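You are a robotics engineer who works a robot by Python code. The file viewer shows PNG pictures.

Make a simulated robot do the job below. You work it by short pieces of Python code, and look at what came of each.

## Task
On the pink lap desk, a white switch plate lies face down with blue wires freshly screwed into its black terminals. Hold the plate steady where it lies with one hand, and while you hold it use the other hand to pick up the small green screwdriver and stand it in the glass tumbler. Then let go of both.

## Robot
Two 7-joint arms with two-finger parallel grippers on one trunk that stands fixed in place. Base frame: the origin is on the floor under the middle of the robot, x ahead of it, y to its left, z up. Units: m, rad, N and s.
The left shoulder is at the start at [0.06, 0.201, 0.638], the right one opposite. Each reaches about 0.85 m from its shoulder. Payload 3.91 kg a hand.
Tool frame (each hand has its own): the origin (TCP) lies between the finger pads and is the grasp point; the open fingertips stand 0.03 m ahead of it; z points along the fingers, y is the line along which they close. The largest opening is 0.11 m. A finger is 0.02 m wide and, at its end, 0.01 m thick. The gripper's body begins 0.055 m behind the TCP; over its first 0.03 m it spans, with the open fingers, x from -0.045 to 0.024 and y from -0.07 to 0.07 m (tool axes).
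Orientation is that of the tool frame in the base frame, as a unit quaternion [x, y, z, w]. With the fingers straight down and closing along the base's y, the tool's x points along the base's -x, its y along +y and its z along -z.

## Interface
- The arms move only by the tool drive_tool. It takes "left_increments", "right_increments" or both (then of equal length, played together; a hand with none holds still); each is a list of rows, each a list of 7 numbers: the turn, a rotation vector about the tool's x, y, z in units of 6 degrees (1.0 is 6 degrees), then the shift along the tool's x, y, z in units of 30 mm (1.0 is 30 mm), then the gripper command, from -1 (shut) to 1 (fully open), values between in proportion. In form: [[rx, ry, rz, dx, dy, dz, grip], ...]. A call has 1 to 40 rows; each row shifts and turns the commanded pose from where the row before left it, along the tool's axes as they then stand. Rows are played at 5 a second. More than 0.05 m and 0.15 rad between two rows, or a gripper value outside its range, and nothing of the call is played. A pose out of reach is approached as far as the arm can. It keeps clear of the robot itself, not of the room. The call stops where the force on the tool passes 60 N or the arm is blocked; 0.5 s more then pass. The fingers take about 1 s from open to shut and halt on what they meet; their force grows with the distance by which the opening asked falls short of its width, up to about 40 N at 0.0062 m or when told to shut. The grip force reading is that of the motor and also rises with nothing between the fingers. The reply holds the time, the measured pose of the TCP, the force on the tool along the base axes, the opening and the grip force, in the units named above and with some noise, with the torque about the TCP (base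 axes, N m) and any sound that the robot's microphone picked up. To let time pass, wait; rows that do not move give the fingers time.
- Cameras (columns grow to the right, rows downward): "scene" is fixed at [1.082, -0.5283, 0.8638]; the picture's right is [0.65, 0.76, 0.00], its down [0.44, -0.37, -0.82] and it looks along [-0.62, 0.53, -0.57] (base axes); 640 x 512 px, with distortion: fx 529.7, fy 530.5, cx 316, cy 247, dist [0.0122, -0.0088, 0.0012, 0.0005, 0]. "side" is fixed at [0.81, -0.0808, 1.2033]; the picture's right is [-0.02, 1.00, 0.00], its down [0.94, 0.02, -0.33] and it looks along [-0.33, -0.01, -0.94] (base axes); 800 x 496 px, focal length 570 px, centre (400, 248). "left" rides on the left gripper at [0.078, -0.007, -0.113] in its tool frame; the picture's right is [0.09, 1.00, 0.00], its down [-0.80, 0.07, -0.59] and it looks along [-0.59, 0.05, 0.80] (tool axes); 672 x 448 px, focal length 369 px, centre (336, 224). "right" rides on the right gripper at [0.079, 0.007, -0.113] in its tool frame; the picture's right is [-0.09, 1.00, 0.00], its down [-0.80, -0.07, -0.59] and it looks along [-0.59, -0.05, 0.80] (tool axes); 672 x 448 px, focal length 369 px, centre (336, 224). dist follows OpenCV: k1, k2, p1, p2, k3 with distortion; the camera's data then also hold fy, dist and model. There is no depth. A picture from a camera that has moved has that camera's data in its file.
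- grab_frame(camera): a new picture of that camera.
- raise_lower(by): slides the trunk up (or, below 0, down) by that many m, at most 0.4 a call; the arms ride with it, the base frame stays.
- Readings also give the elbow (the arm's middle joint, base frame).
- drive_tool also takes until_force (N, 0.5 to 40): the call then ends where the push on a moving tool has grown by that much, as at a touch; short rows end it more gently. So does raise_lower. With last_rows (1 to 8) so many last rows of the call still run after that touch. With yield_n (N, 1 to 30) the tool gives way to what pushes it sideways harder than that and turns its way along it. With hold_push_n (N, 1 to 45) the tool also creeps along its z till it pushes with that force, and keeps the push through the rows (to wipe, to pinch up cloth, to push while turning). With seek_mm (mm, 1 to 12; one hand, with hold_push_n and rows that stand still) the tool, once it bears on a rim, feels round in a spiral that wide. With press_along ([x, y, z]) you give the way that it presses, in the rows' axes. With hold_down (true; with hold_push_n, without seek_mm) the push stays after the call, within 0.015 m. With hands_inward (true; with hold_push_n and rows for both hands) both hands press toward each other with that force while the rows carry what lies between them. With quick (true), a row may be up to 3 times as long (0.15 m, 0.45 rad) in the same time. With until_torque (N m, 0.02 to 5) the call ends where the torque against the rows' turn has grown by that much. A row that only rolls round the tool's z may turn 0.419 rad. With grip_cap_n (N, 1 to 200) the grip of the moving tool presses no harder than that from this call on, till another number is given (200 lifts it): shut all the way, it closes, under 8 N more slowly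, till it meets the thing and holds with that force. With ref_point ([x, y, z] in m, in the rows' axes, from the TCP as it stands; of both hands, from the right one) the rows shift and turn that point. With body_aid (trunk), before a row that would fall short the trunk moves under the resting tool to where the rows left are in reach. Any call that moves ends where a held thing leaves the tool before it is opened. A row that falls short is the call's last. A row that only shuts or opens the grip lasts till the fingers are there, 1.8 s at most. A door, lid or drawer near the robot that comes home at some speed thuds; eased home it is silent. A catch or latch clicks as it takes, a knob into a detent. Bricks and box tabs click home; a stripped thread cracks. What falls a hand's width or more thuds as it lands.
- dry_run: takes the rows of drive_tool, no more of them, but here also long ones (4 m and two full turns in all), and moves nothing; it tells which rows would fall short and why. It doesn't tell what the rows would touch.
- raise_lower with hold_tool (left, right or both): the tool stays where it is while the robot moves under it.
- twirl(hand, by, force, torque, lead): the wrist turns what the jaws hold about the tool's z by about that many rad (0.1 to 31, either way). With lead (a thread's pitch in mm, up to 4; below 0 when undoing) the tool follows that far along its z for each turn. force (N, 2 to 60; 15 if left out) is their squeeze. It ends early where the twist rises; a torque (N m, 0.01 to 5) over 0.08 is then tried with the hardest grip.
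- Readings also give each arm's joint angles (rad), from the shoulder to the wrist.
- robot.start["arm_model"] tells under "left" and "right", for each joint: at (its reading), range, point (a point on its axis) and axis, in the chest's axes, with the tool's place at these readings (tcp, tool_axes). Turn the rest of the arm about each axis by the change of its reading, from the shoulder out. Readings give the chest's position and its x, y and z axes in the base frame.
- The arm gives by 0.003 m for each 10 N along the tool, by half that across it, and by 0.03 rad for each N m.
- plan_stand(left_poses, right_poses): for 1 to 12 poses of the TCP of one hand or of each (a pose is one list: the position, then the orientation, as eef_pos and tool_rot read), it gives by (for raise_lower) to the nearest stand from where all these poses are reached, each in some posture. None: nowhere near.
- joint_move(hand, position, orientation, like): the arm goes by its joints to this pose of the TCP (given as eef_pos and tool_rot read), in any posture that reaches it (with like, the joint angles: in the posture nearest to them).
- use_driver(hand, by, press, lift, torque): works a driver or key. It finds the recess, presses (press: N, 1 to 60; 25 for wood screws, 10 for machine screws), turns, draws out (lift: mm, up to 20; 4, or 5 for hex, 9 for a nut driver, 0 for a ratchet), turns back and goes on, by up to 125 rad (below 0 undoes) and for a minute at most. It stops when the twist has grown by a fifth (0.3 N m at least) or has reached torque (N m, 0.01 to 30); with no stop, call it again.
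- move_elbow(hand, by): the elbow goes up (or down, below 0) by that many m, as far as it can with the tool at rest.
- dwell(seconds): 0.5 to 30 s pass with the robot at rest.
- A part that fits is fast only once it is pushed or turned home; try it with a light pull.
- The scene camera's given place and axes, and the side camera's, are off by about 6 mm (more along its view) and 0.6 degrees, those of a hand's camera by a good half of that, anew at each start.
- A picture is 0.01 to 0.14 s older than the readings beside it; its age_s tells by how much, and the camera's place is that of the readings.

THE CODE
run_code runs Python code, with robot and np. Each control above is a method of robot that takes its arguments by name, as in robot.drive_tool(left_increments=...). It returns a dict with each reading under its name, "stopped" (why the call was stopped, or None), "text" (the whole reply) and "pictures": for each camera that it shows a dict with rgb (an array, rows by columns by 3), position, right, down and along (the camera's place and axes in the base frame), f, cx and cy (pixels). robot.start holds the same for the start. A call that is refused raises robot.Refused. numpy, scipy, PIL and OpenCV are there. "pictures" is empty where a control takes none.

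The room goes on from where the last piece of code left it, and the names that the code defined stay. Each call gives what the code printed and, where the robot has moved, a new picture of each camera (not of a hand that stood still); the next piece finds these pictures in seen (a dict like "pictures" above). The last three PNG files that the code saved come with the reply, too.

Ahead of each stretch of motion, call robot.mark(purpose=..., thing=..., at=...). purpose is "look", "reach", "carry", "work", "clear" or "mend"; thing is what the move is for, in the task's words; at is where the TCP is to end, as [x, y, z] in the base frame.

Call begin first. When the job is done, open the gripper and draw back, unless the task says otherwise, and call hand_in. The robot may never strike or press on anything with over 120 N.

Request:
begin()

```text
The code runs in /workdir/runs/start0.
t: 0.0
left_eef_pos: [0.5184, 0.0696, 0.663]
left_tool_rot: [0.0, 1.0, 0.001, 0.0]
left_contact_force: [0.1, 0.0, -0.3]
left_wrist_torque: [-0.02, -0.05, 0.02]
left_opening: 0.1095
left_finger_force: 0.1
left_joint angles: [-0.44, 0.646, -0.04, 1.246, -0.3, 1.398, 0.478]
left_elbow: [0.2431, 0.2146, 0.9196]
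right_eef_pos: [0.4788, -0.2686, 0.5664]
right_tool_rot: [0.0, 1.0, 0.0, -0.001]
right_contact_force: [-0.4, 0.8, 0.9]
right_wrist_torque: [-0.01, 0.0, 0.0]
right_opening: 0.1099
right_finger_force: 0.0
right_joint angles: [-0.066, 0.456, -0.145, 1.641, -0.33, 1.051, 0.101]
right_elbow: [0.2054, -0.2948, 0.9277]
trunk travel left (down, up): [-0.082, 0.508]
chest position: [0.0019, -0.0005, 0.6382]
chest axes: [[1.0, -0.0002, -0.0021], [0.0002, 1.0, 0.0005], [0.0021, -0.0005, 1.0]]
at 0 s; pictures: scene, right, left, side
```

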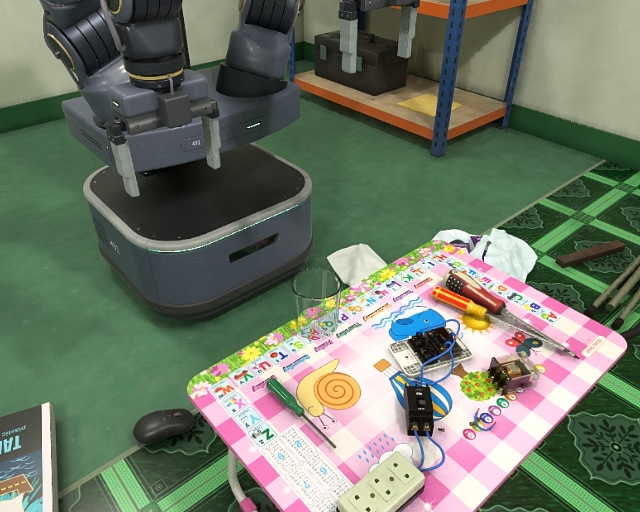

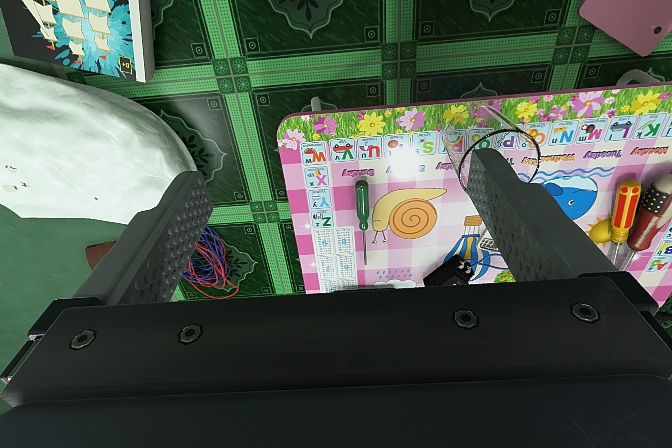

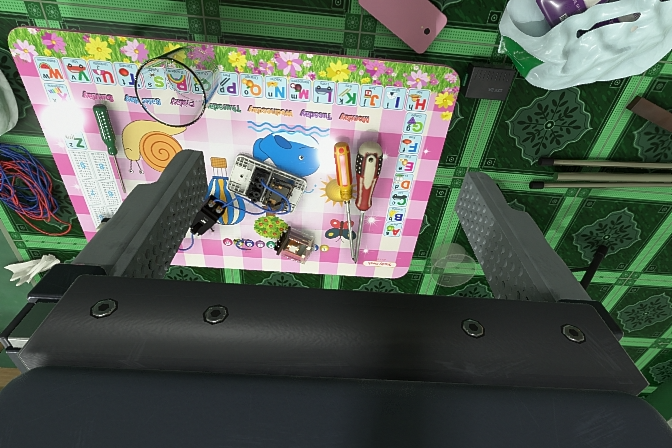

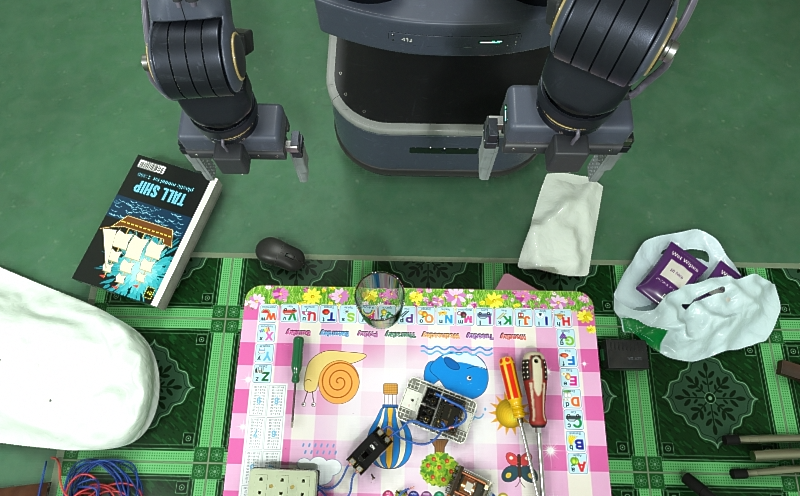

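```python
from PIL import Image
import cv2
P=robot.start['pictures']
for k,p in P.items():
    print(k,{a:(b if a!='rgb' else b.shape) for a,b in p.items()})
def crop(p,box,s,name):
    im=Image.fromarray(p['rgb']).crop(box); im=im.resize((im.width*s,im.height*s),Image.LANCZOS); im.save(name)
crop(P['scene'],(240,240,560,480),4,'a.png')
crop(P['side'],(260,256,580,496),4,'b.png')
crop(P['left'],(70,30,390,270),4,'c.png')
print(robot.start['arm_model'])
print([k for k in robot.start])
```

```text
scene {'position': array([ 1.082 , -0.5283,  0.8638]), 'right': array([0.6473, 0.7623, 0.    ]), 'down': array([ 0.437 , -0.3711, -0.8194]), 'along': array([-0.6246,  0.5304, -0.5733]), 'f': 529.7, 'cx': 316.0, 'cy': 247.0, 'fy': 530.5, 'dist': array([ 0.0122, -0.0088,  0.0012,  0.0005,  0.    ]), 'model': 'radial', 'age_s': 0.03, 'rgb': (512, 640, 3)}
right {'position': array([ 0.4016, -0.261 ,  0.6776]), 'right': array([0.0892, 0.996 , 0.001 ]), 'down': array([ 0.8017, -0.0725,  0.5933]), 'along': array([ 0.591 , -0.0521, -0.8049]), 'f': 368.9, 'cx': 336.0, 'cy': 224.0, 'age_s': 0.032, 'rgb': (448, 672, 3)}
left {'position': array([0.44  , 0.0632, 0.7758]), 'right': array([-8.700e-02,  9.962e-01, -8.000e-04]), 'down': array([0.8023, 0.0705, 0.5927]), 'along': array([ 0.5905,  0.0509, -0.8054]), 'f': 368.9, 'cx': 336.0, 'cy': 224.0, 'age_s': 0.046, 'rgb': (448, 672, 3)}
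side {'position': array([ 0.81  , -0.0808,  1.2033]), 'right': array([-0.0168,  0.9999,  0.    ]), 'down': array([ 0.9424,  0.0159, -0.3341]), 'along': array([-0.3341, -0.0056, -0.9425]), 'f': 570.2, 'cx': 400.0, 'cy': 248.0, 'age_s': 0.023, 'rgb': (496, 800, 3)}
{'left': {'at': [-0.43947, 0.6456, -0.04102, 1.24686, -0.30107, 1.39836, 0.47909], 'range': [[-2.25147, 2.25147], [-1.46608, 2.05949], [-2.56563, 2.56563], [0.03491, 2.6529], [-2.86234, 2.86234], [-2.00713, 2.00713], [-3.00197, 3.00197]], 'point': [[0.059, 0.1465, -0.1509], [0.0586, 0.2017, 0.0003], [0.1137, 0.2051, 0.0854], [0.2421, 0.2131, 0.2839], [0.3294, 0.1678, 0.2671], [0.5151, 0.0714, 0.2315], [0.5153, 0.0714, 0.1615]], 'axis': [[-0.002, 0.3434, 0.9392], [0.4262, 0.8499, -0.3098], [-0.5427, -0.0338, -0.8392], [0.3961, 0.8708, -0.2913], [-0.8749, 0.4542, 0.1681], [0.461, 0.8874, 0.0011], [-0.0036, 0.0006, 1.0]], 'slides': [False, False, False, False, False, False, False], 'tcp': [0.5158, 0.0713, 0.0265], 'tool_axes': [[-1.0, 0.0001, -0.0036], [0.0001, 1.0, -0.0006], [0.0036, -0.0006, -1.0]]}, 'right': {'at': [-0.06562, 0.45466, -0.14556, 1.64113, -0.33057, 1.04982, 0.10123], 'range': [[-2.25147, 2.25147], [-1.46608, 2.05949], [-2.56563, 2.56563], [0.03491, 2.6529], [-2.86234, 2.86234], [-2.00713, 2.00713], [-3.00197, 3.00197]], 'point': [[0.059, -0.146, -0.1508], [0.0586, -0.2011, 0.0004], [0.1029, -0.2296, 0.0871], [0.2062, -0.2959, 0.2894], [0.2925, -0.2872, 0.24], [0.4759, -0.2687, 0.135], [0.4761, -0.2688, 0.065]], 'axis': [[0.002, 0.3424, -0.9395], [-0.0663, 0.9375, 0.3416], [0.4365, -0.2806, 0.8549], [0.0645, 0.9574, 0.2813], [0.8645, 0.0872, -0.495], [-0.1007, 0.9949, -0.0007], [0.0032, -0.0004, -1.0]], 'slides': [False, False, False, False, False, False, False], 'tcp': [0.4766, -0.2688, -0.07], 'tool_axes':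 [[-1.0, 0.0003, -0.0032], [0.0003, 1.0, -0.0004], [0.0032, -0.0004, -1.0]]}}
['stopped', 'text', 't', 'left_eef_pos', 'left_tool_rot', 'left_contact_force', 'left_wrist_torque', 'left_opening', 'left_finger_force', 'left_joint angles', 'left_elbow', 'right_eef_pos', 'right_tool_rot', 'right_contact_force', 'right_wrist_torque', 'right_opening', 'right_finger_force', 'right_joint angles', 'right_elbow', 'trunk travel left (down, up)', 'chest position', 'chest axes', 'pictures', 'arm_model']
at 0 s; pictures: a.png, b.png, c.png
```

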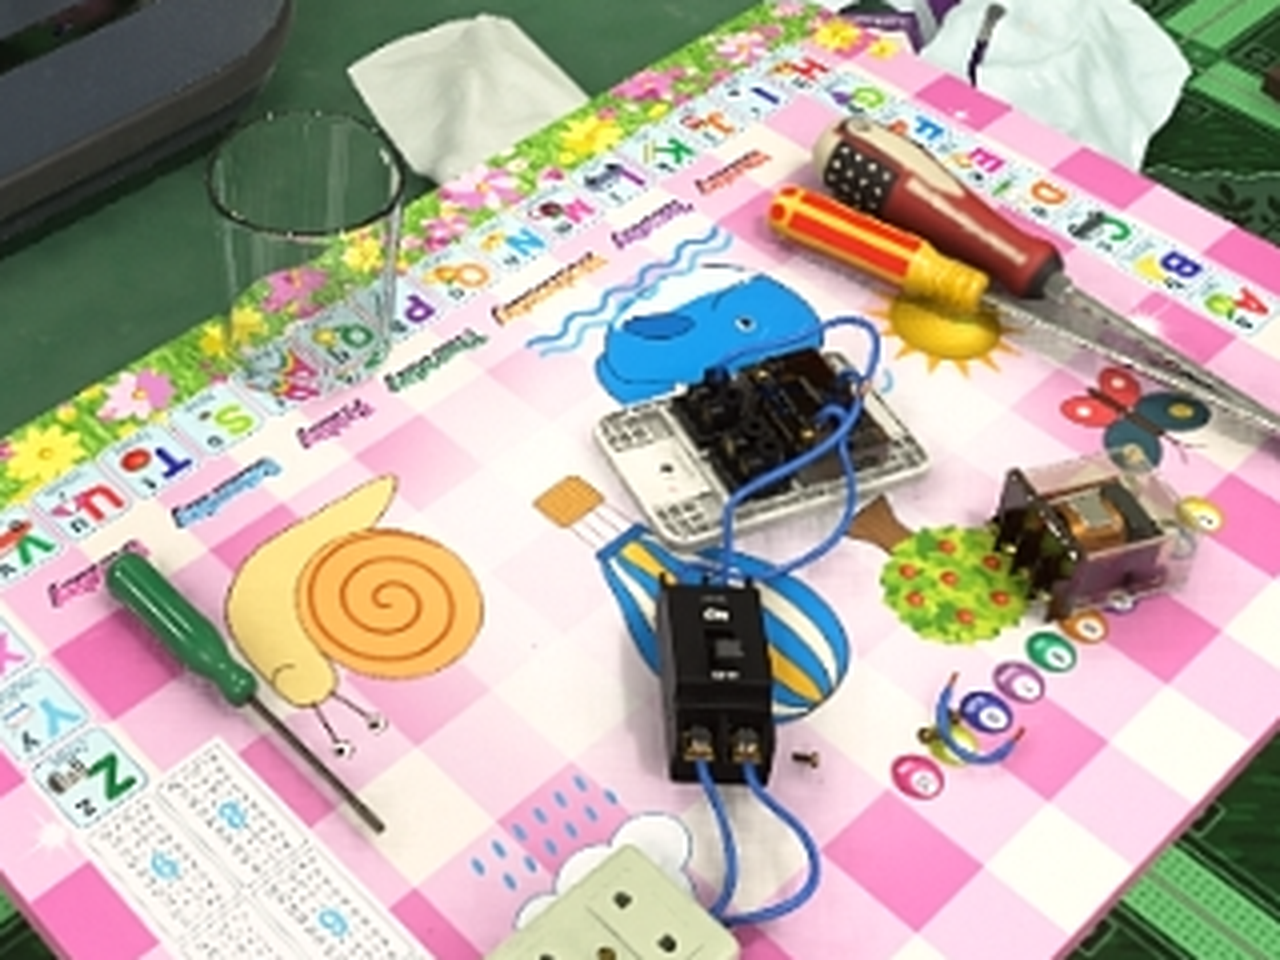

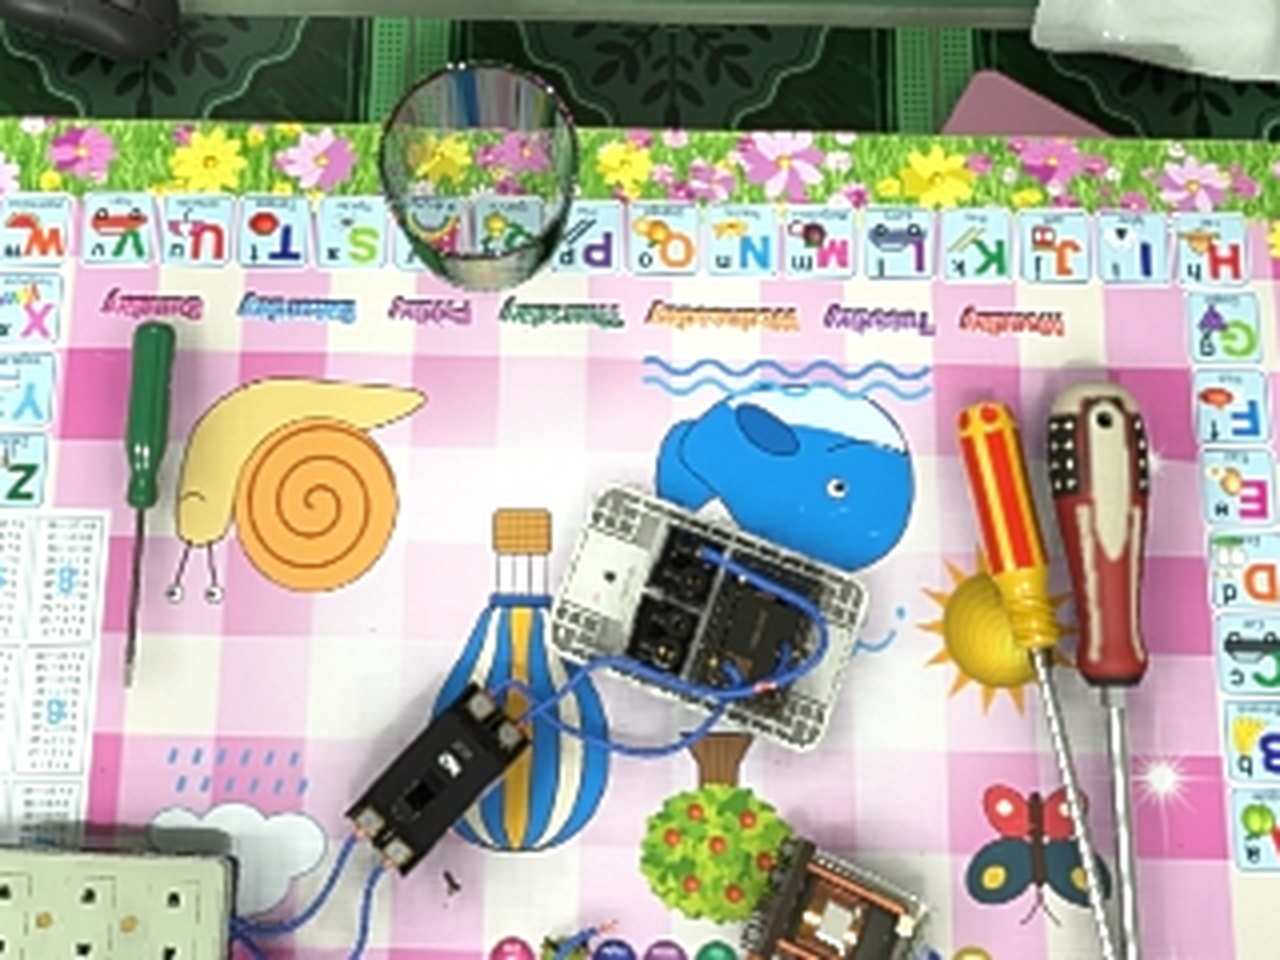

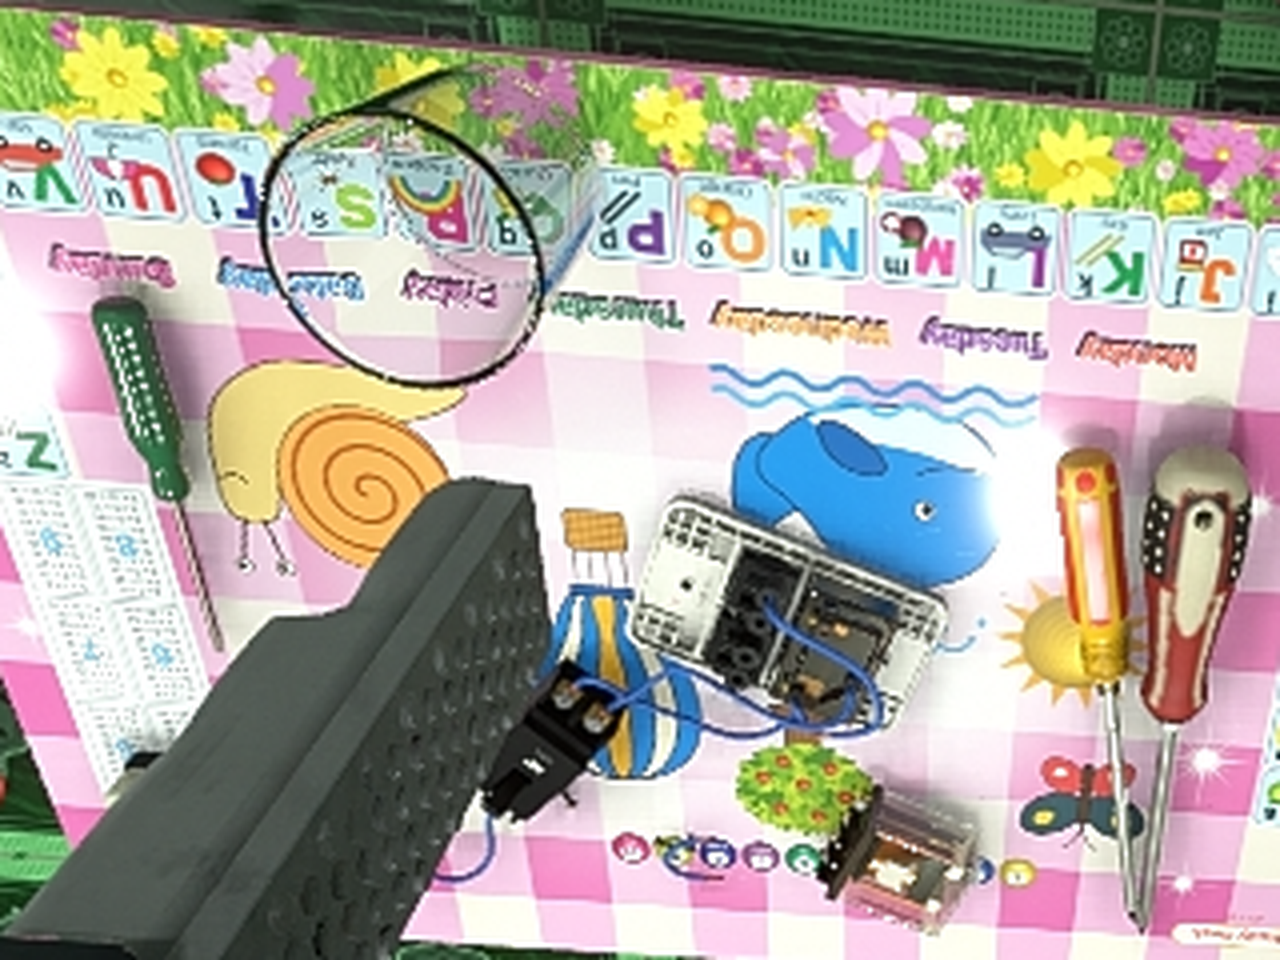

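```python
from scipy.spatial.transform import Rotation as Rot
from scipy.optimize import least_squares
np.set_printoptions(precision=4,suppress=True)
def ray(p,u,v):
    fy=p.get('fy',p['f'])
    if 'dist' in p:
        K=np.array([[p['f'],0,p['cx']],[0,fy,p['cy']],[0,0,1]])
        x,y=cv2.undistortPoints(np.array([[[u,v]]],float),K,np.array(p['dist']))[0,0]
    else: x,y=(u-p['cx'])/p['f'],(v-p['cy'])/fy
    d=np.array(p['right'])*x+np.array(p['down'])*y+np.array(p['along'])
    return np.array(p['position']),d/np.linalg.norm(d)
def proj(p,X):
    d=np.array(X)-p['position']; c=np.array([d@p['right'],d@p['down'],d@p['along']])
    x,y=c[0]/c[2],c[1]/c[2]
    if 'dist' in p:
        k1,k2,p1,p2,k3=p['dist']; r=x*x+y*y; g=1+k1*r+k2*r*r+k3*r**3
        x,y=x*g+2*p1*x*y+p2*(r+2*x*x),y*g+p1*(r+2*y*y)+2*p2*x*y
    return np.array([p['cx']+p['f']*x,p['cy']+p.get('fy',p['f'])*y])
def tri(obs):
    A=np.zeros((3,3));b=np.zeros(3)
    rs=[ray(p,*uv) for p,uv in obs]
    for o,d in rs:
        M=np.eye(3)-np.outer(d,d);A+=M;b+=M@o
    X=np.linalg.solve(A,b)
    return X,[round(1000*np.linalg.norm(np.cross(X-o,d)),1) for o,d in rs]
def onz(p,u,v,z):
    o,d=ray(p,u,v);return o+d*(z-o[2])/d[2]
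org={'scene':(240,240),'side':(260,256),'left':(70,30)}
def c2(k,x,y): return (P[k],(org[k][0]+x/4,org[k][1]+y/4))
pts={'snail':dict(scene=(385,603),side=(318,497),left=(368,487)),
'eye':dict(scene=(745,322),side=(838,487),left=(926,510)),
'basket':dict(scene=(568,501),side=(522,531),left=(595,531)),
'snaileye1':dict(scene=(343,749),side=(174,594),left=(245,566)),
'snaileye2':dict(scene=(376,722),side=(214,595),left=(285,568)),
'tip':dict(scene=(381,830),side=(128,686),left=(221,650)),
'neck':dict(scene=(247,698),side=(142,505),left=(174,499)),
'butt':dict(scene=(117,560),side=(155,323),left=(115,298)),
'hole':dict(scene=(667,468),side=(609,576),left=(685,584)),
'rim':dict(scene=(305,172),side=(479,162),left=(403,248)),
'Ttom':dict(scene=(135,462),side=(263,224),left=(213,168)),
'sun':dict(scene=(944,322),side=(998,630),left=(1068,636)),
}
for n,o in pts.items(): print(n,*tri([c2(k,*v) for k,v in o.items()]))
crop(P['right'],(300,80,620,320),4,'a.png')
crop(P['scene'],(375,305,485,395),10,'b.png')
crop(P['left'],(215,140,325,230),10,'c.png')
```

```text
snail [ 0.7083 -0.1795  0.2556] [np.float64(5.5), np.float64(4.3), np.float64(1.7)]
eye [0.6993 0.0325 0.2569] [np.float64(4.0), np.float64(3.0), np.float64(1.1)]
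basket [ 0.7194 -0.0955  0.257 ] [np.float64(4.7), np.float64(3.6), np.float64(1.1)]
snaileye1 [ 0.7467 -0.2338  0.2581] [np.float64(5.7), np.float64(4.1), np.float64(1.7)]
snaileye2 [ 0.7464 -0.2182  0.2582] [np.float64(5.3), np.float64(3.5), np.float64(1.9)]
tip [ 0.7821 -0.2482  0.266 ] [np.float64(5.3), np.float64(3.7), np.float64(1.7)]
neck [ 0.7141 -0.2485  0.2662] [np.float64(5.8), np.float64(4.7), np.float64(1.4)]
butt [ 0.6388 -0.248   0.2673] [np.float64(5.6), np.float64(3.6), np.float64(2.1)]
hole [ 0.7366 -0.0602  0.2639] [np.float64(4.9), np.float64(3.3), np.float64(1.7)]
rim [ 0.5873 -0.1139  0.3443] [np.float64(4.8), np.float64(2.5), np.float64(2.4)]
Ttom [ 0.5948 -0.2083  0.2563] [np.float64(6.1), np.float64(3.8), np.float64(2.5)]
sun [0.753  0.094  0.2565] [np.float64(4.9), np.float64(1.3), np.float64(3.6)]
at 0 s; pictures: a.png, b.png, c.png
```

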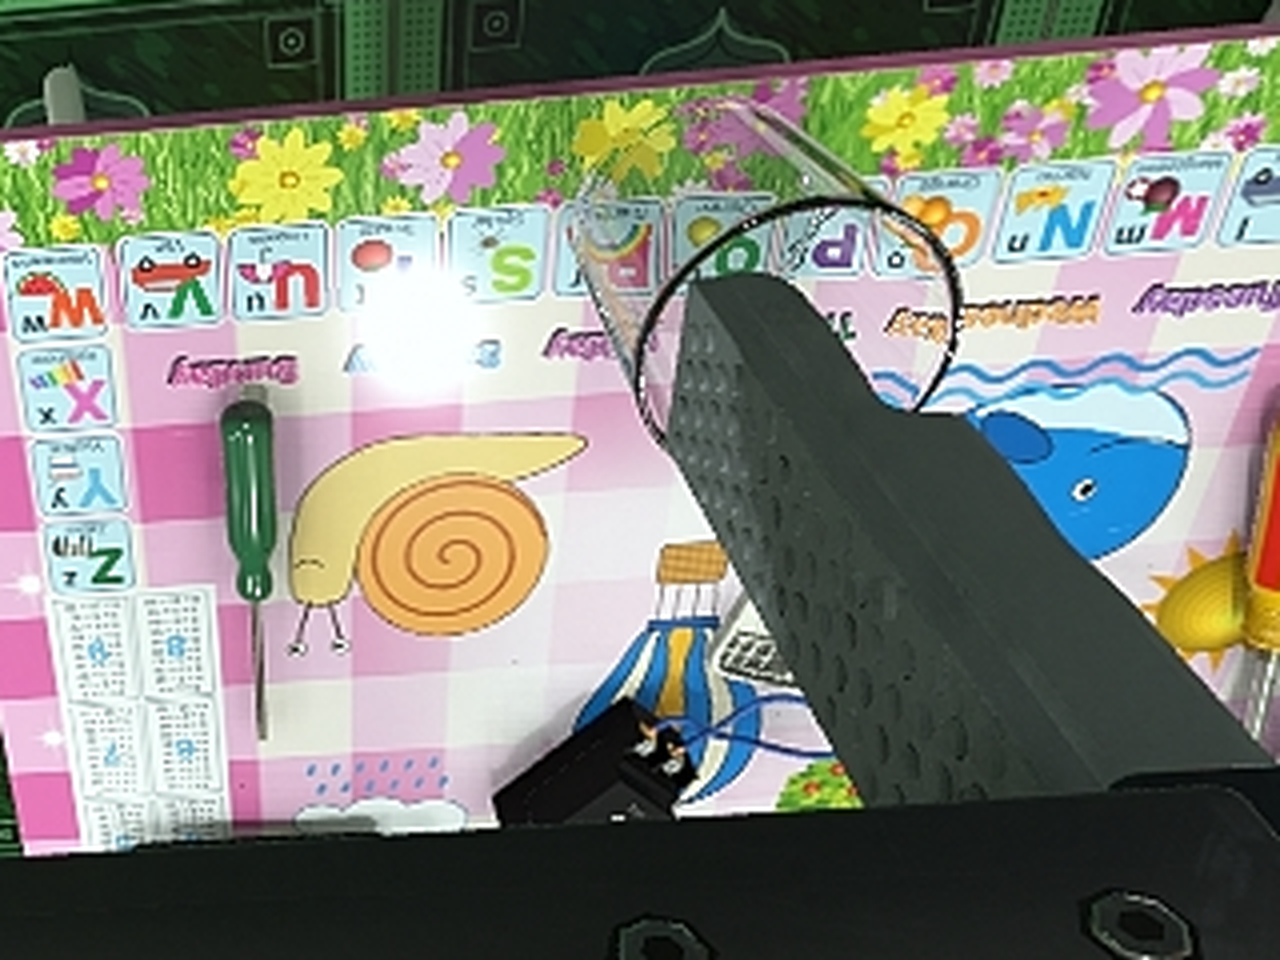

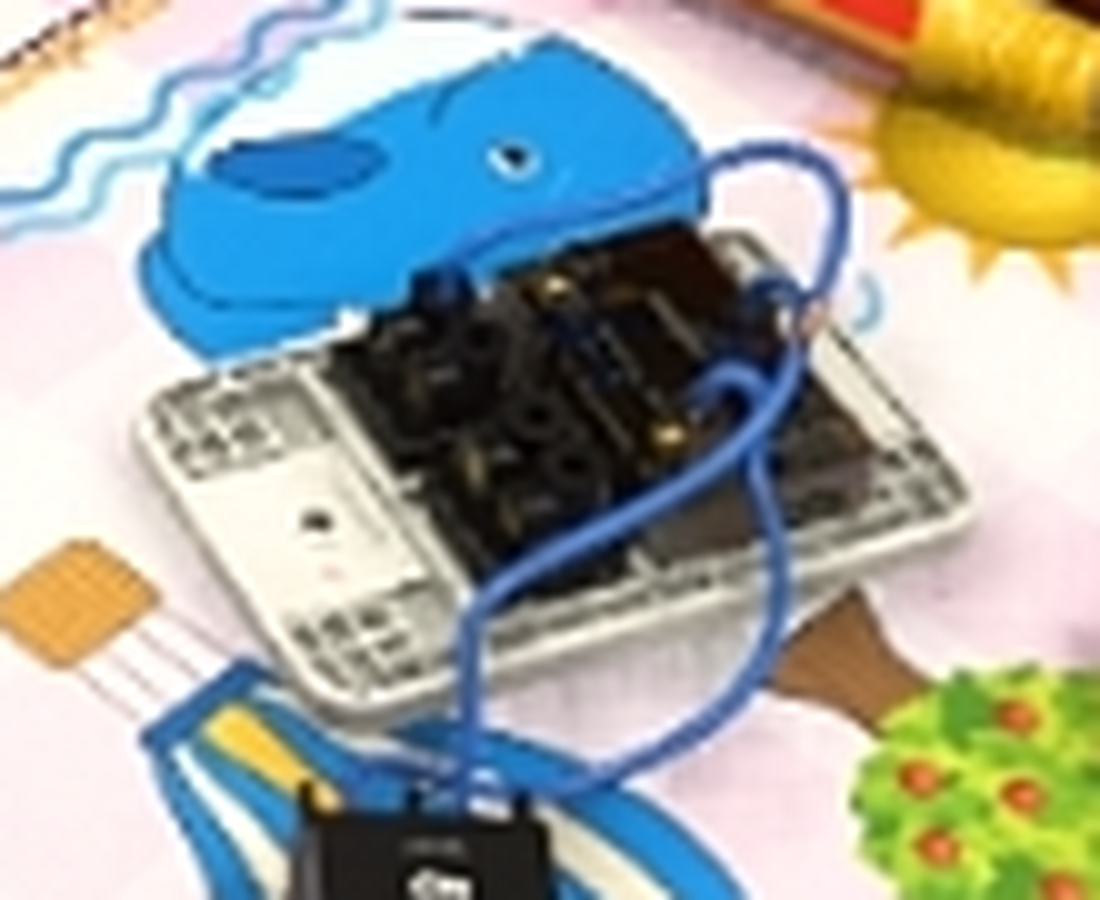

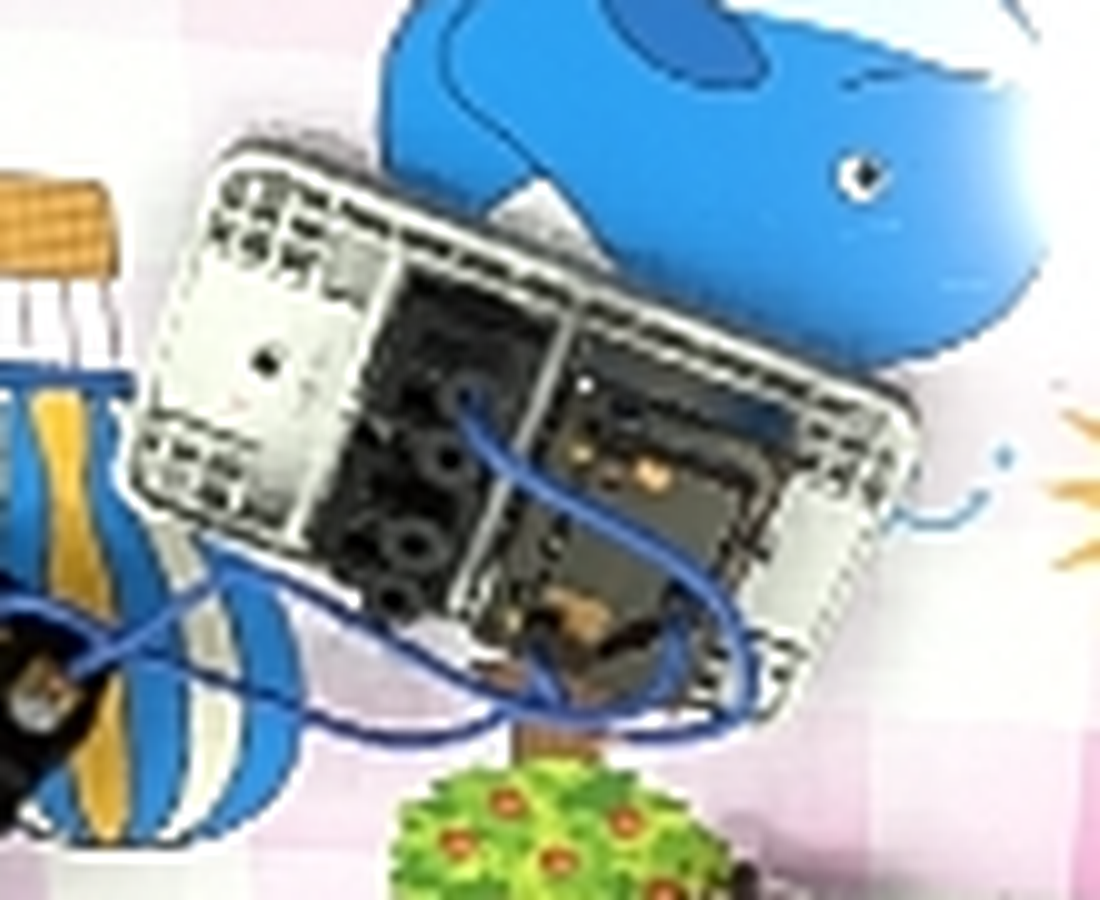

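```python
def projN(p,X):
    d=np.asarray(X)-p['position']; z=d@p['along']; x=(d@p['right'])/z; y=(d@p['down'])/z
    if 'dist' in p:
        k1,k2,p1,p2,k3=p['dist']; r=x*x+y*y; g=1+k1*r+k2*r*r+k3*r**3
        x,y=x*g+2*p1*x*y+p2*(r+2*x*x),y*g+p1*(r+2*y*y)+2*p2*x*y
    return np.stack([p['cx']+p['f']*x,p['cy']+p.get('fy',p['f'])*y],-1)
X0,Y0,RES=0.53,-0.36,0.001
gx,gy=np.meshgrid(X0+RES*np.arange(440),Y0+RES*np.arange(640),indexing='ij')
def ortho(p,z):
    uv=projN(p,np.stack([gx,gy,np.full_like(gx,z)],-1))-0.5
    return cv2.remap(p['rgb'],uv[...,0].astype('f4'),uv[...,1].astype('f4'),cv2.INTER_CUBIC)
O={k:ortho(P[k],0.257) for k in P}
Image.fromarray(np.vstack([np.hstack([O['scene'],O['side']]),np.hstack([O['left'],O['right']])])).save('a.png')
def match(A,B,i,j,h=16,s=22):
    if i-h-s<0 or j-h-s<0 or i+h+s>=A.shape[0] or j+h+s>=A.shape[1]: return None
    T=A[i-h:i+h+1,j-h:j+h+1]
    if (T.sum(-1)==0).any() or T.astype(float).std(axis=(0,1)).mean()<18: return None
    R=cv2.matchTemplate(B[i-h-s:i+h+s+1,j-h-s:j+h+s+1],T,cv2.TM_CCOEFF_NORMED)
    _,m,_,(b,a)=cv2.minMaxLoc(R)
    if m<0.82 or a in(0,2*s) or b in(0,2*s): return None
    ca=R[a-1,b]-2*m+R[a+1,b]; cb=R[a,b-1]-2*m+R[a,b+1]
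    if max(ca,cb)>-0.01: return None
    return i+a-s+0.5*(R[a-1,b]-R[a+1,b])/ca, j+b-s+0.5*(R[a,b-1]-R[a,b+1])/cb
def flat(x,y):
    if x<0.575 or y<-0.305 or y>0.21: return False
    if np.hypot(x-0.60,y+0.114)<0.085: return False
    if 0.615<x<0.80 and abs(y+0.248)<0.028: return False
    if 0.685<x<0.83 and -0.11<y<0.07: return False
    if 0.645<x and 0.06<y<0.18: return False
    if x>0.755 and -0.19<y<-0.06: return False
    if x>0.80 and y<-0.15: return False
    if x>0.81 and -0.02<y<0.1: return False
    return True
bl=lambda a:cv2.GaussianBlur(a,(0,0),1.0)
grid=[(i,j) for i in range(40,400,14) for j in range(40,600,14) if flat(X0+i*RES,Y0+j*RES)]
views=[(k,P[k]) for k in ['side','scene','left','right']]
obs=[] # view idx, point idx, uv
ref=bl(O['side'])
for vi,(k,p) in enumerate(views):
    B=bl(O[k]);n=0
    for pi,(i,j) in enumerate(grid):
        m=(i,j) if k=='side' else match(ref,B,i,j)
        if m is not None: obs.append((vi,pi,projN(p,[X0+m[0]*RES,Y0+m[1]*RES,0.257])));n+=1
    print(k,n)
names=['side','scene','left','right']
def corr(p,c):
    A=np.stack([p['right'],p['down'],p['along']],1); q=dict(p)
    A2=A@Rot.from_rotvec(c[3:]).as_matrix()
    q['position']=p['position']+A@c[:3]; q['right'],q['down'],q['along']=A2.T; return q
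def BA(views,obs,zprior=None):
    from collections import Counter
    cnt=Counter(o[1] for o in obs); ob=[o for o in obs if cnt[o[1]]>1]
    ids=sorted({o[1] for o in ob}); ix={a:n for n,a in enumerate(ids)}
    V=np.array([o[0] for o in ob]);I=np.array([ix[o[1]] for o in ob]);UV=np.array([o[2] for o in ob])
    sig=np.array([[.004,.004,.007,.007,.007,.007]]*2+[[.002,.002,.004,.004,.004,.004]]*2)
    def f(x):
        C=x[:24].reshape(4,6);z=x[24];XY=x[25:].reshape(-1,2);r=[]
        for vi,(k,p) in enumerate(views):
            m=V==vi
            r.append(((projN(corr(p,C[names.index(k)]),np.c_[XY[I[m]],np.full(m.sum(),z)])-UV[m])/0.4).ravel())
        r=np.concatenate(r); r=np.sign(r)*np.sqrt(2*(np.sqrt(1+r*r)-1))
        return np.r_[r,(C/sig).ravel(),0 if zprior is None else (z-zprior[0])/zprior[1]]
    x0=np.r_[np.zeros(24),0.257,np.array([[X0+grid[a][0]*RES,Y0+grid[a][1]*RES] for a in ids]).ravel()]
    s=least_squares(f,x0,x_scale=0.003)
    cov=np.linalg.inv(s.jac.T@s.jac)
    print('rms',np.sqrt(np.mean(s.fun[:-25]**2))*0.4,'z',s.x[24],'sd',np.sqrt(np.diag(cov))[24:27]); print(s.x[:24].reshape(4,6))
    return dict(zip(names,s.x[:24].reshape(4,6))),s.x[24]
C,ZD=BA(views,obs)
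```

```text
side 278
scene 196
left 178
right 129
rms 0.1372509112303345 z 0.25607994903702563 sd [0.0031 0.0018 0.0017]
[[ 0.0026 -0.0003 -0.0006 -0.0044  0.     -0.0015]
 [-0.0037 -0.0024 -0.0076 -0.0003  0.0009  0.007 ]
 [-0.0004 -0.0004  0.0012 -0.0044  0.0028  0.0032]
 [ 0.0007  0.0002  0.0028  0.0024  0.0018 -0.0032]]
at 0 s; pictures: a.png
```

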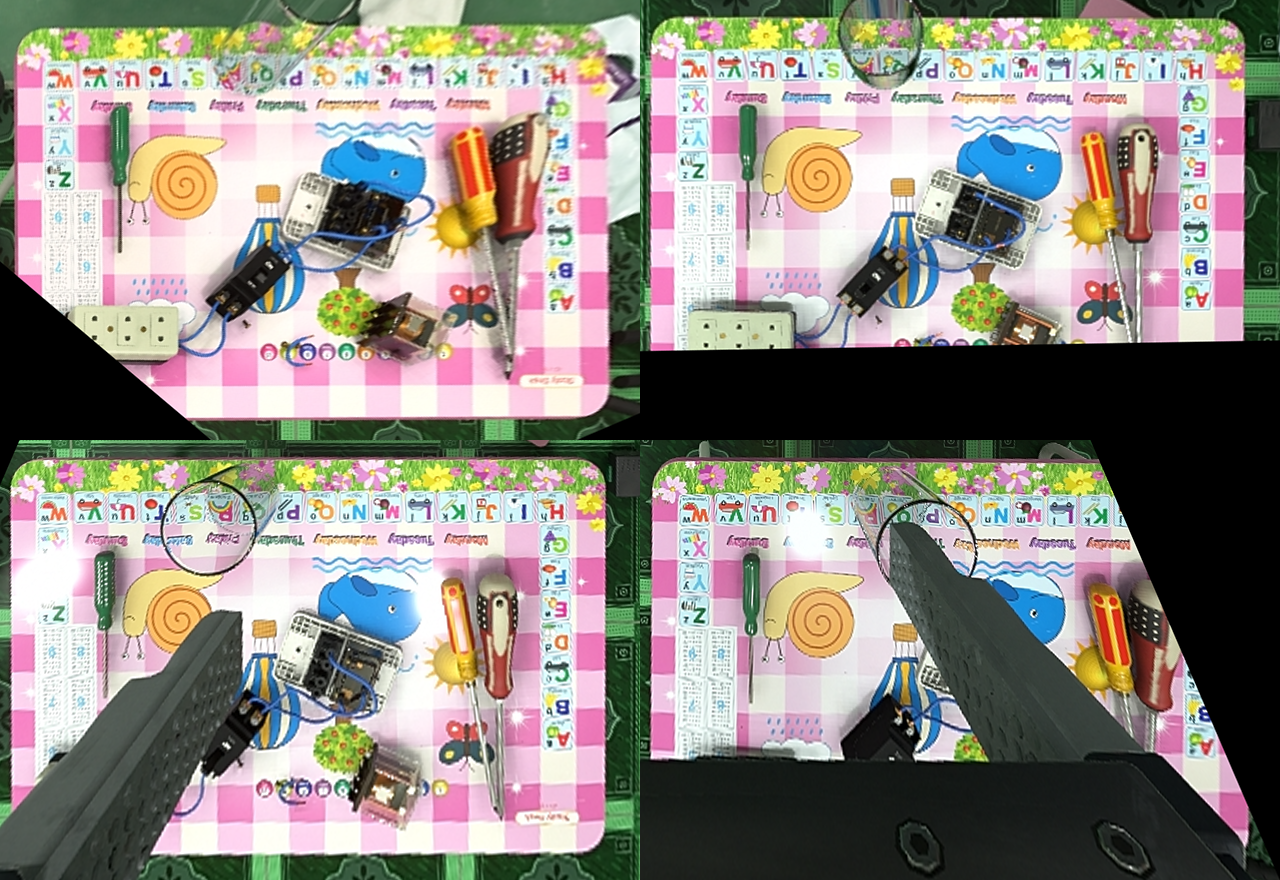

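```python
Q={k:corr(P[k],C[k]) for k in P}
org['right']=(300,80)
def q2(k,x,y): return (Q[k],(org[k][0]+x/4,org[k][1]+y/4))
pts['tip']['right']=(263,740);pts['neck']['right']=(255,600);pts['butt']['right']=(245,404)
for n in ['tip','neck','butt','hole','rim']:
    X,e=tri([q2(k,*v) for k,v in pts[n].items()]);print(n,X,np.array(e))
S=lambda x,y:(Q['scene'],(375+x/10,305+y/10)); Lc=lambda x,y:(Q['left'],(215+x/10,140+y/10))
for n,o in {'brass1':[S(557,287),Lc(580,455),q2('side',742,578)],'brass2':[S(668,433),Lc(512,620),q2('side',712,663)],'copper':[S(812,318),q2('side',765,687)],'hole':[S(317,521),Lc(265,361)],'bend':[S(475,600),Lc(225,575),q2('side',592,665)]}.items():
    X,e=tri(o);print(n,X,np.array(e))
def orth2(p,c,ax,ay,w,h,res):
    a,b=np.meshgrid((np.arange(w)-w/2+.5)*res,(np.arange(h)-h/2+.5)*res)
    uv=projN(p,np.array(c)+a[...,None]*np.array(ax)+b[...,None]*np.array(ay))-0.5
    im=cv2.remap(p['rgb'],uv[...,0].astype('f4'),uv[...,1].astype('f4'),cv2.INTER_CUBIC)
    st=int(round(0.01/res))
    for i in range(w//2%st,w,st):
        for j in range(h//2%st,h,st): cv2.circle(im,(i,j),3 if (i==w//2 and j==h//2) else 1,(255,0,0),-1)
    return im
a=np.radians(69);pl=np.array([np.cos(a),np.sin(a),0]);ps=np.array([np.sin(a),-np.cos(a),0])
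pc=np.array([0.751,-0.019,0.266])
ims=[orth2(Q[k],pc,pl,ps,640,440,0.00025) for k in ['scene','side','left','right']]
Image.fromarray(np.vstack([np.hstack(ims[:2]),np.hstack(ims[2:])])).save('a.png')
# tumbler rim
rimp={'scene':[(207,175),(403,168),(305,112),(305,233),(240,218),(375,212)],'side':[(381,160),(577,160),(479,64),(479,259)],'left':[(263,220),(543,280),(370,112),(430,385),(300,135),(310,330),(520,350)],'right':[(638,365),(958,300),(830,200),(700,250),(925,400)]}
def fr(x): return [np.linalg.norm(onz(q2(k,*v)[0],*q2(k,*v)[1],x[2])[:2]-x[:2])-x[3] for k in rimp for v in rimp[k]]
s=least_squares(fr,[0.587,-0.114,0.344,0.036]);print(s.x,s.fun*1000);RIM=s.x
ims=[]
for k in Q:
    c=proj(Q[k],[RIM[0],RIM[1],0.30]).astype(int);b=(c[0]-55,c[1]-55,c[0]+55,c[1]+55)
    im=np.array(Image.fromarray(Q[k]['rgb']).crop(b).resize((550,550),Image.LANCZOS))
    t=np.linspace(0,6.28,24)
    for z,r in[(RIM[2],RIM[3]),(ZD,0.028)]:
        for u in projN(Q[k],np.c_[RIM[0]+r*np.cos(t),RIM[1]+r*np.sin(t),0*t+z]): cv2.circle(im,tuple(((u-b[:2])*5).astype(int)),2,(255,0,0),-1)
    ims.append(im)
Image.fromarray(np.vstack([np.hstack(ims[:2]),np.hstack(ims[2:])])).save('b.png')
```

```text
tip [ 0.7834 -0.2481  0.2645] [0.4 0.2 0.4 0.4]
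neck [ 0.7154 -0.2483  0.2656] [1.  1.4 0.5 1. ]
butt [ 0.6392 -0.2478  0.2657] [1.1 1.3 0.4 0.9]
hole [ 0.738  -0.0592  0.2631] [0.5 0.3 0.5]
rim [ 0.588  -0.1129  0.3447] [1.  1.7 1.4]
brass1 [ 0.7397 -0.0074  0.2811] [0.4 0.  0.5]
brass2 [ 0.7713 -0.0191  0.281 ] [0.2 0.4 0.5]
copper [ 0.7806 -0.0008  0.3005] [0. 0.]
hole [ 0.7379 -0.0589  0.2629] [0.2 0.2]
bend [ 0.7716 -0.065   0.276 ] [1.4 1.5 1.6]
[ 0.5883 -0.113   0.3467  0.0384] [ 0.0732  0.1461 -0.3418 -1.0881 -0.6713 -1.6481 -0.3115 -0.7011 -0.8643
  1.605  -0.6987  1.0497  0.0663 -0.0509 -0.6787  0.6983  0.6432  0.8705
 -0.7279  0.5976  1.9057  0.1268]
at 0 s; pictures: a.png, b.png
```

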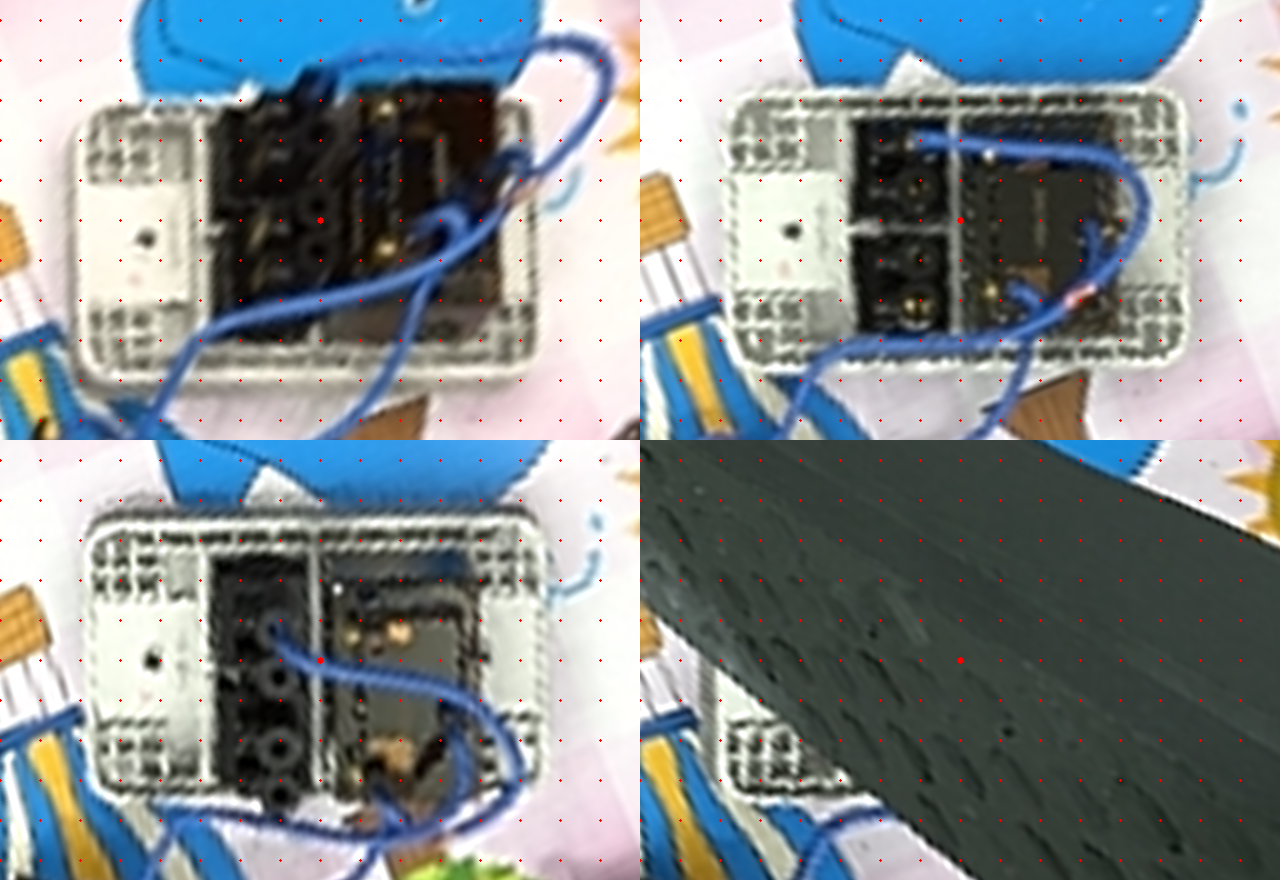

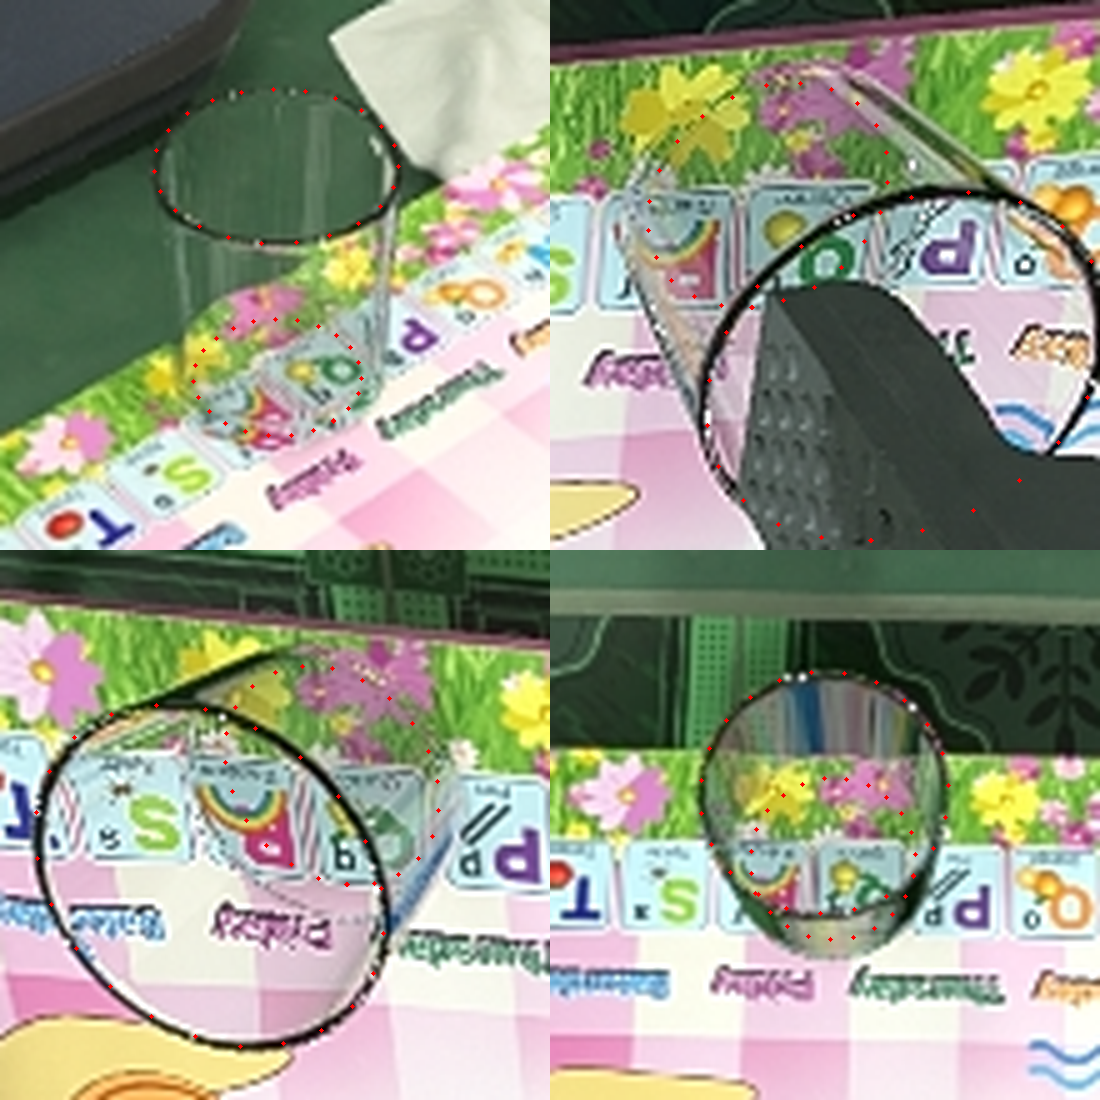

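```python
from scipy.spatial.transform import Slerp
last=robot.start
def pose(h,r=None):
    r=r or last; return np.array(r[h+'_eef_pos']),Rot.from_quat(r[h+'_tool_rot'])
DOWN=Rot.from_quat([0,1,0,0])
def ori(yaw,tilt): return Rot.from_euler('z',yaw,degrees=True)*Rot.from_euler('y',-tilt,degrees=True)*DOWN
def g_of(w): return 2*w/0.11-1
def to_rows(p0,R0,poses,grips):
    rows=[]
    for (p,R),g in zip(poses,grips):
        rows.append([*((R0.inv()*R).as_rotvec()/np.radians(6)),*(R0.inv().apply(p-p0)/0.03),g]);p0,R0=p,R
    return [[float(v) for v in r] for r in rows]
def ease(n):
    t=np.arange(1,n+1)/n; return t*t*(3-2*t)
def bez(cs,s):
    cs=[np.array(c,float) for c in cs]
    while len(cs)>1: cs=[a*(1-s)+b*s for a,b in zip(cs,cs[1:])]
    return cs[0]
def path(p0,R0,ctrl,R1,n,g0,g1,rot_end=1.0):
    sl=Slerp([0,1],Rot.concatenate([R0,R1])); ss=ease(n)
    poses=[(bez([p0]+list(ctrl),s),sl(min(1,s/rot_end))) for s in ss]
    return to_rows(p0,R0,poses,[g0+(g1-g0)*min(1,s*1.3) for s in ss])
ZP=0.2635
cL=pc+0.004*pl+0.002*ps;cL[2]=ZP
for tilt in (35,40,45):
    RL=ori(-21,tilt);pL=cL-RL.apply([0.01,0,0.03])
    p0,R0=pose('left')
    r=robot.dry_run(left_increments=path(p0,R0,[pL],RL,20,1,0.6));print(tilt,pL,r['text'])
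# right
th=38
RG=ori(0,th); low=np.array([0.664,-0.248,ZD+0.002]); pG=low-RG.apply([0.01,0,0.03])
tipT=RG.inv().apply(np.array([0.7835,-0.248,0.2645])-pG);print(pG,tipT)
p0,R0=pose('right')
for yaw in(-60,-75,-90):
    RF=Rot.from_euler('y',-10,degrees=True)*ori(yaw,th-80)
    pF=np.array([RIM[0],RIM[1],ZD+0.008])-RF.apply(tipT)
    pA=pF+[0,0,0.11]
    rows=path(p0,R0,[pG],RG,8,1,1)+path(pG,RG,[pG+[0,0,0.2],pA],RF,22,1,1)+path(pA,RF,[pF],RF,6,1,1)
    r=robot.dry_run(right_increments=rows);print(yaw,pF,r['text'])
```

```text
35 [ 0.7459 -0.0128  0.2938] every row is in reach
40 [ 0.7434 -0.0118  0.2929] every row is in reach
45 [ 0.7411 -0.0109  0.2918] every row is in reach
[ 0.6534 -0.248   0.2879] [-0.0881  0.      0.0985]
-60 [ 0.5656 -0.1133  0.3943] every row is in reach
-75 [ 0.5655 -0.1134  0.3943] every row is in reach
-90 [ 0.5653 -0.1134  0.3942] every row is in reach
at 0 s; pictures: scene, side
```

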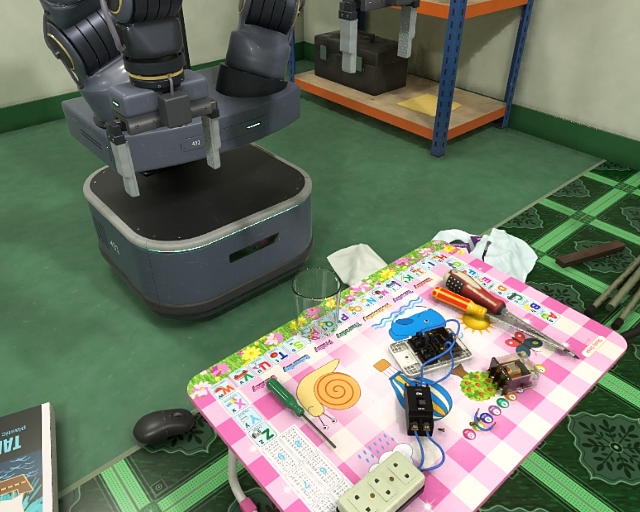

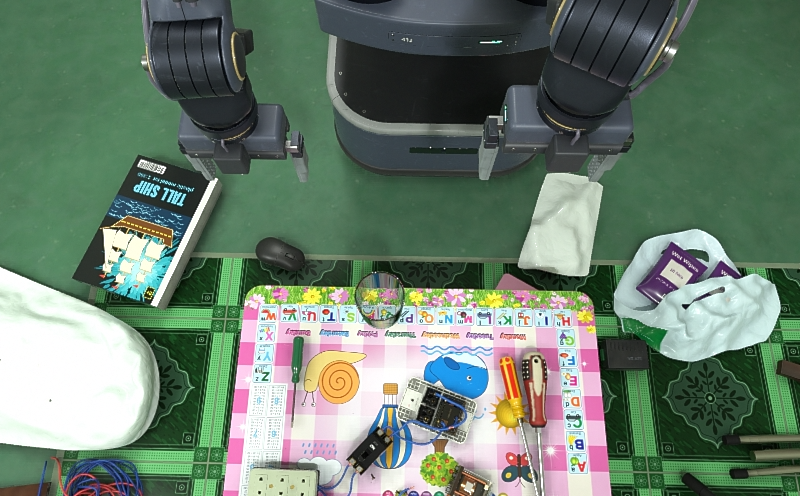

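```python
RL=ori(-21,40);pL=cL-RL.apply([0.01,0,0.03]);gL=g_of(0.088)
pre=pL+np.array([0,0,0.05])-0.02*ps
p0,R0=pose('left')
robot.mark(purpose='reach',thing='white switch plate',at=pL.tolist())
last=robot.drive_tool(left_increments=path(p0,R0,[pre+[0,0,0.12]-0.05*ps,pre],RL,18,1,gL))
print(last['text'],pre,RL.as_quat())
```

```text
t: 4.1
left_eef_pos: [0.7238, -0.0026, 0.3421]
left_tool_rot: [0.17, 0.925, -0.063, 0.335]
left_contact_force: [1.2, -0.1, 0.8]
left_wrist_torque: [-0.01, 0.03, 0.04]
left_opening: 0.089
left_finger_force: 0.1
left_joint angles: [-0.237, 1.443, -0.115, 0.942, -0.539, 0.162, 0.283]
left_elbow: [0.385, 0.1426, 0.7045]
right_eef_pos: [0.4786, -0.2683, 0.5666]
right_tool_rot: [0.0, 1.0, 0.001, -0.001]
right_contact_force: [-0.8, 0.2, 0.1]
right_wrist_torque: [0.0, -0.01, 0.01]
right_opening: 0.1099
right_finger_force: 0.0
right_joint angles: [-0.066, 0.454, -0.145, 1.642, -0.33, 1.051, 0.101]
right_elbow: [0.2054, -0.2948, 0.9277]
left joints allow a turn about the tool's z of: [3.665, -4.014]
trunk travel left (down, up): [-0.082, 0.508]
chest position: [0.0021, -0.0006, 0.6383]
chest axes: [[1.0, 0.0, -0.0025], [0.0, 1.0, 0.0007], [0.0025, -0.0007, 1.0]] [ 0.7248 -0.0046  0.3429] [ 0.1712  0.924  -0.0623  0.3363]
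at 4 s; pictures: scene, left, side
```

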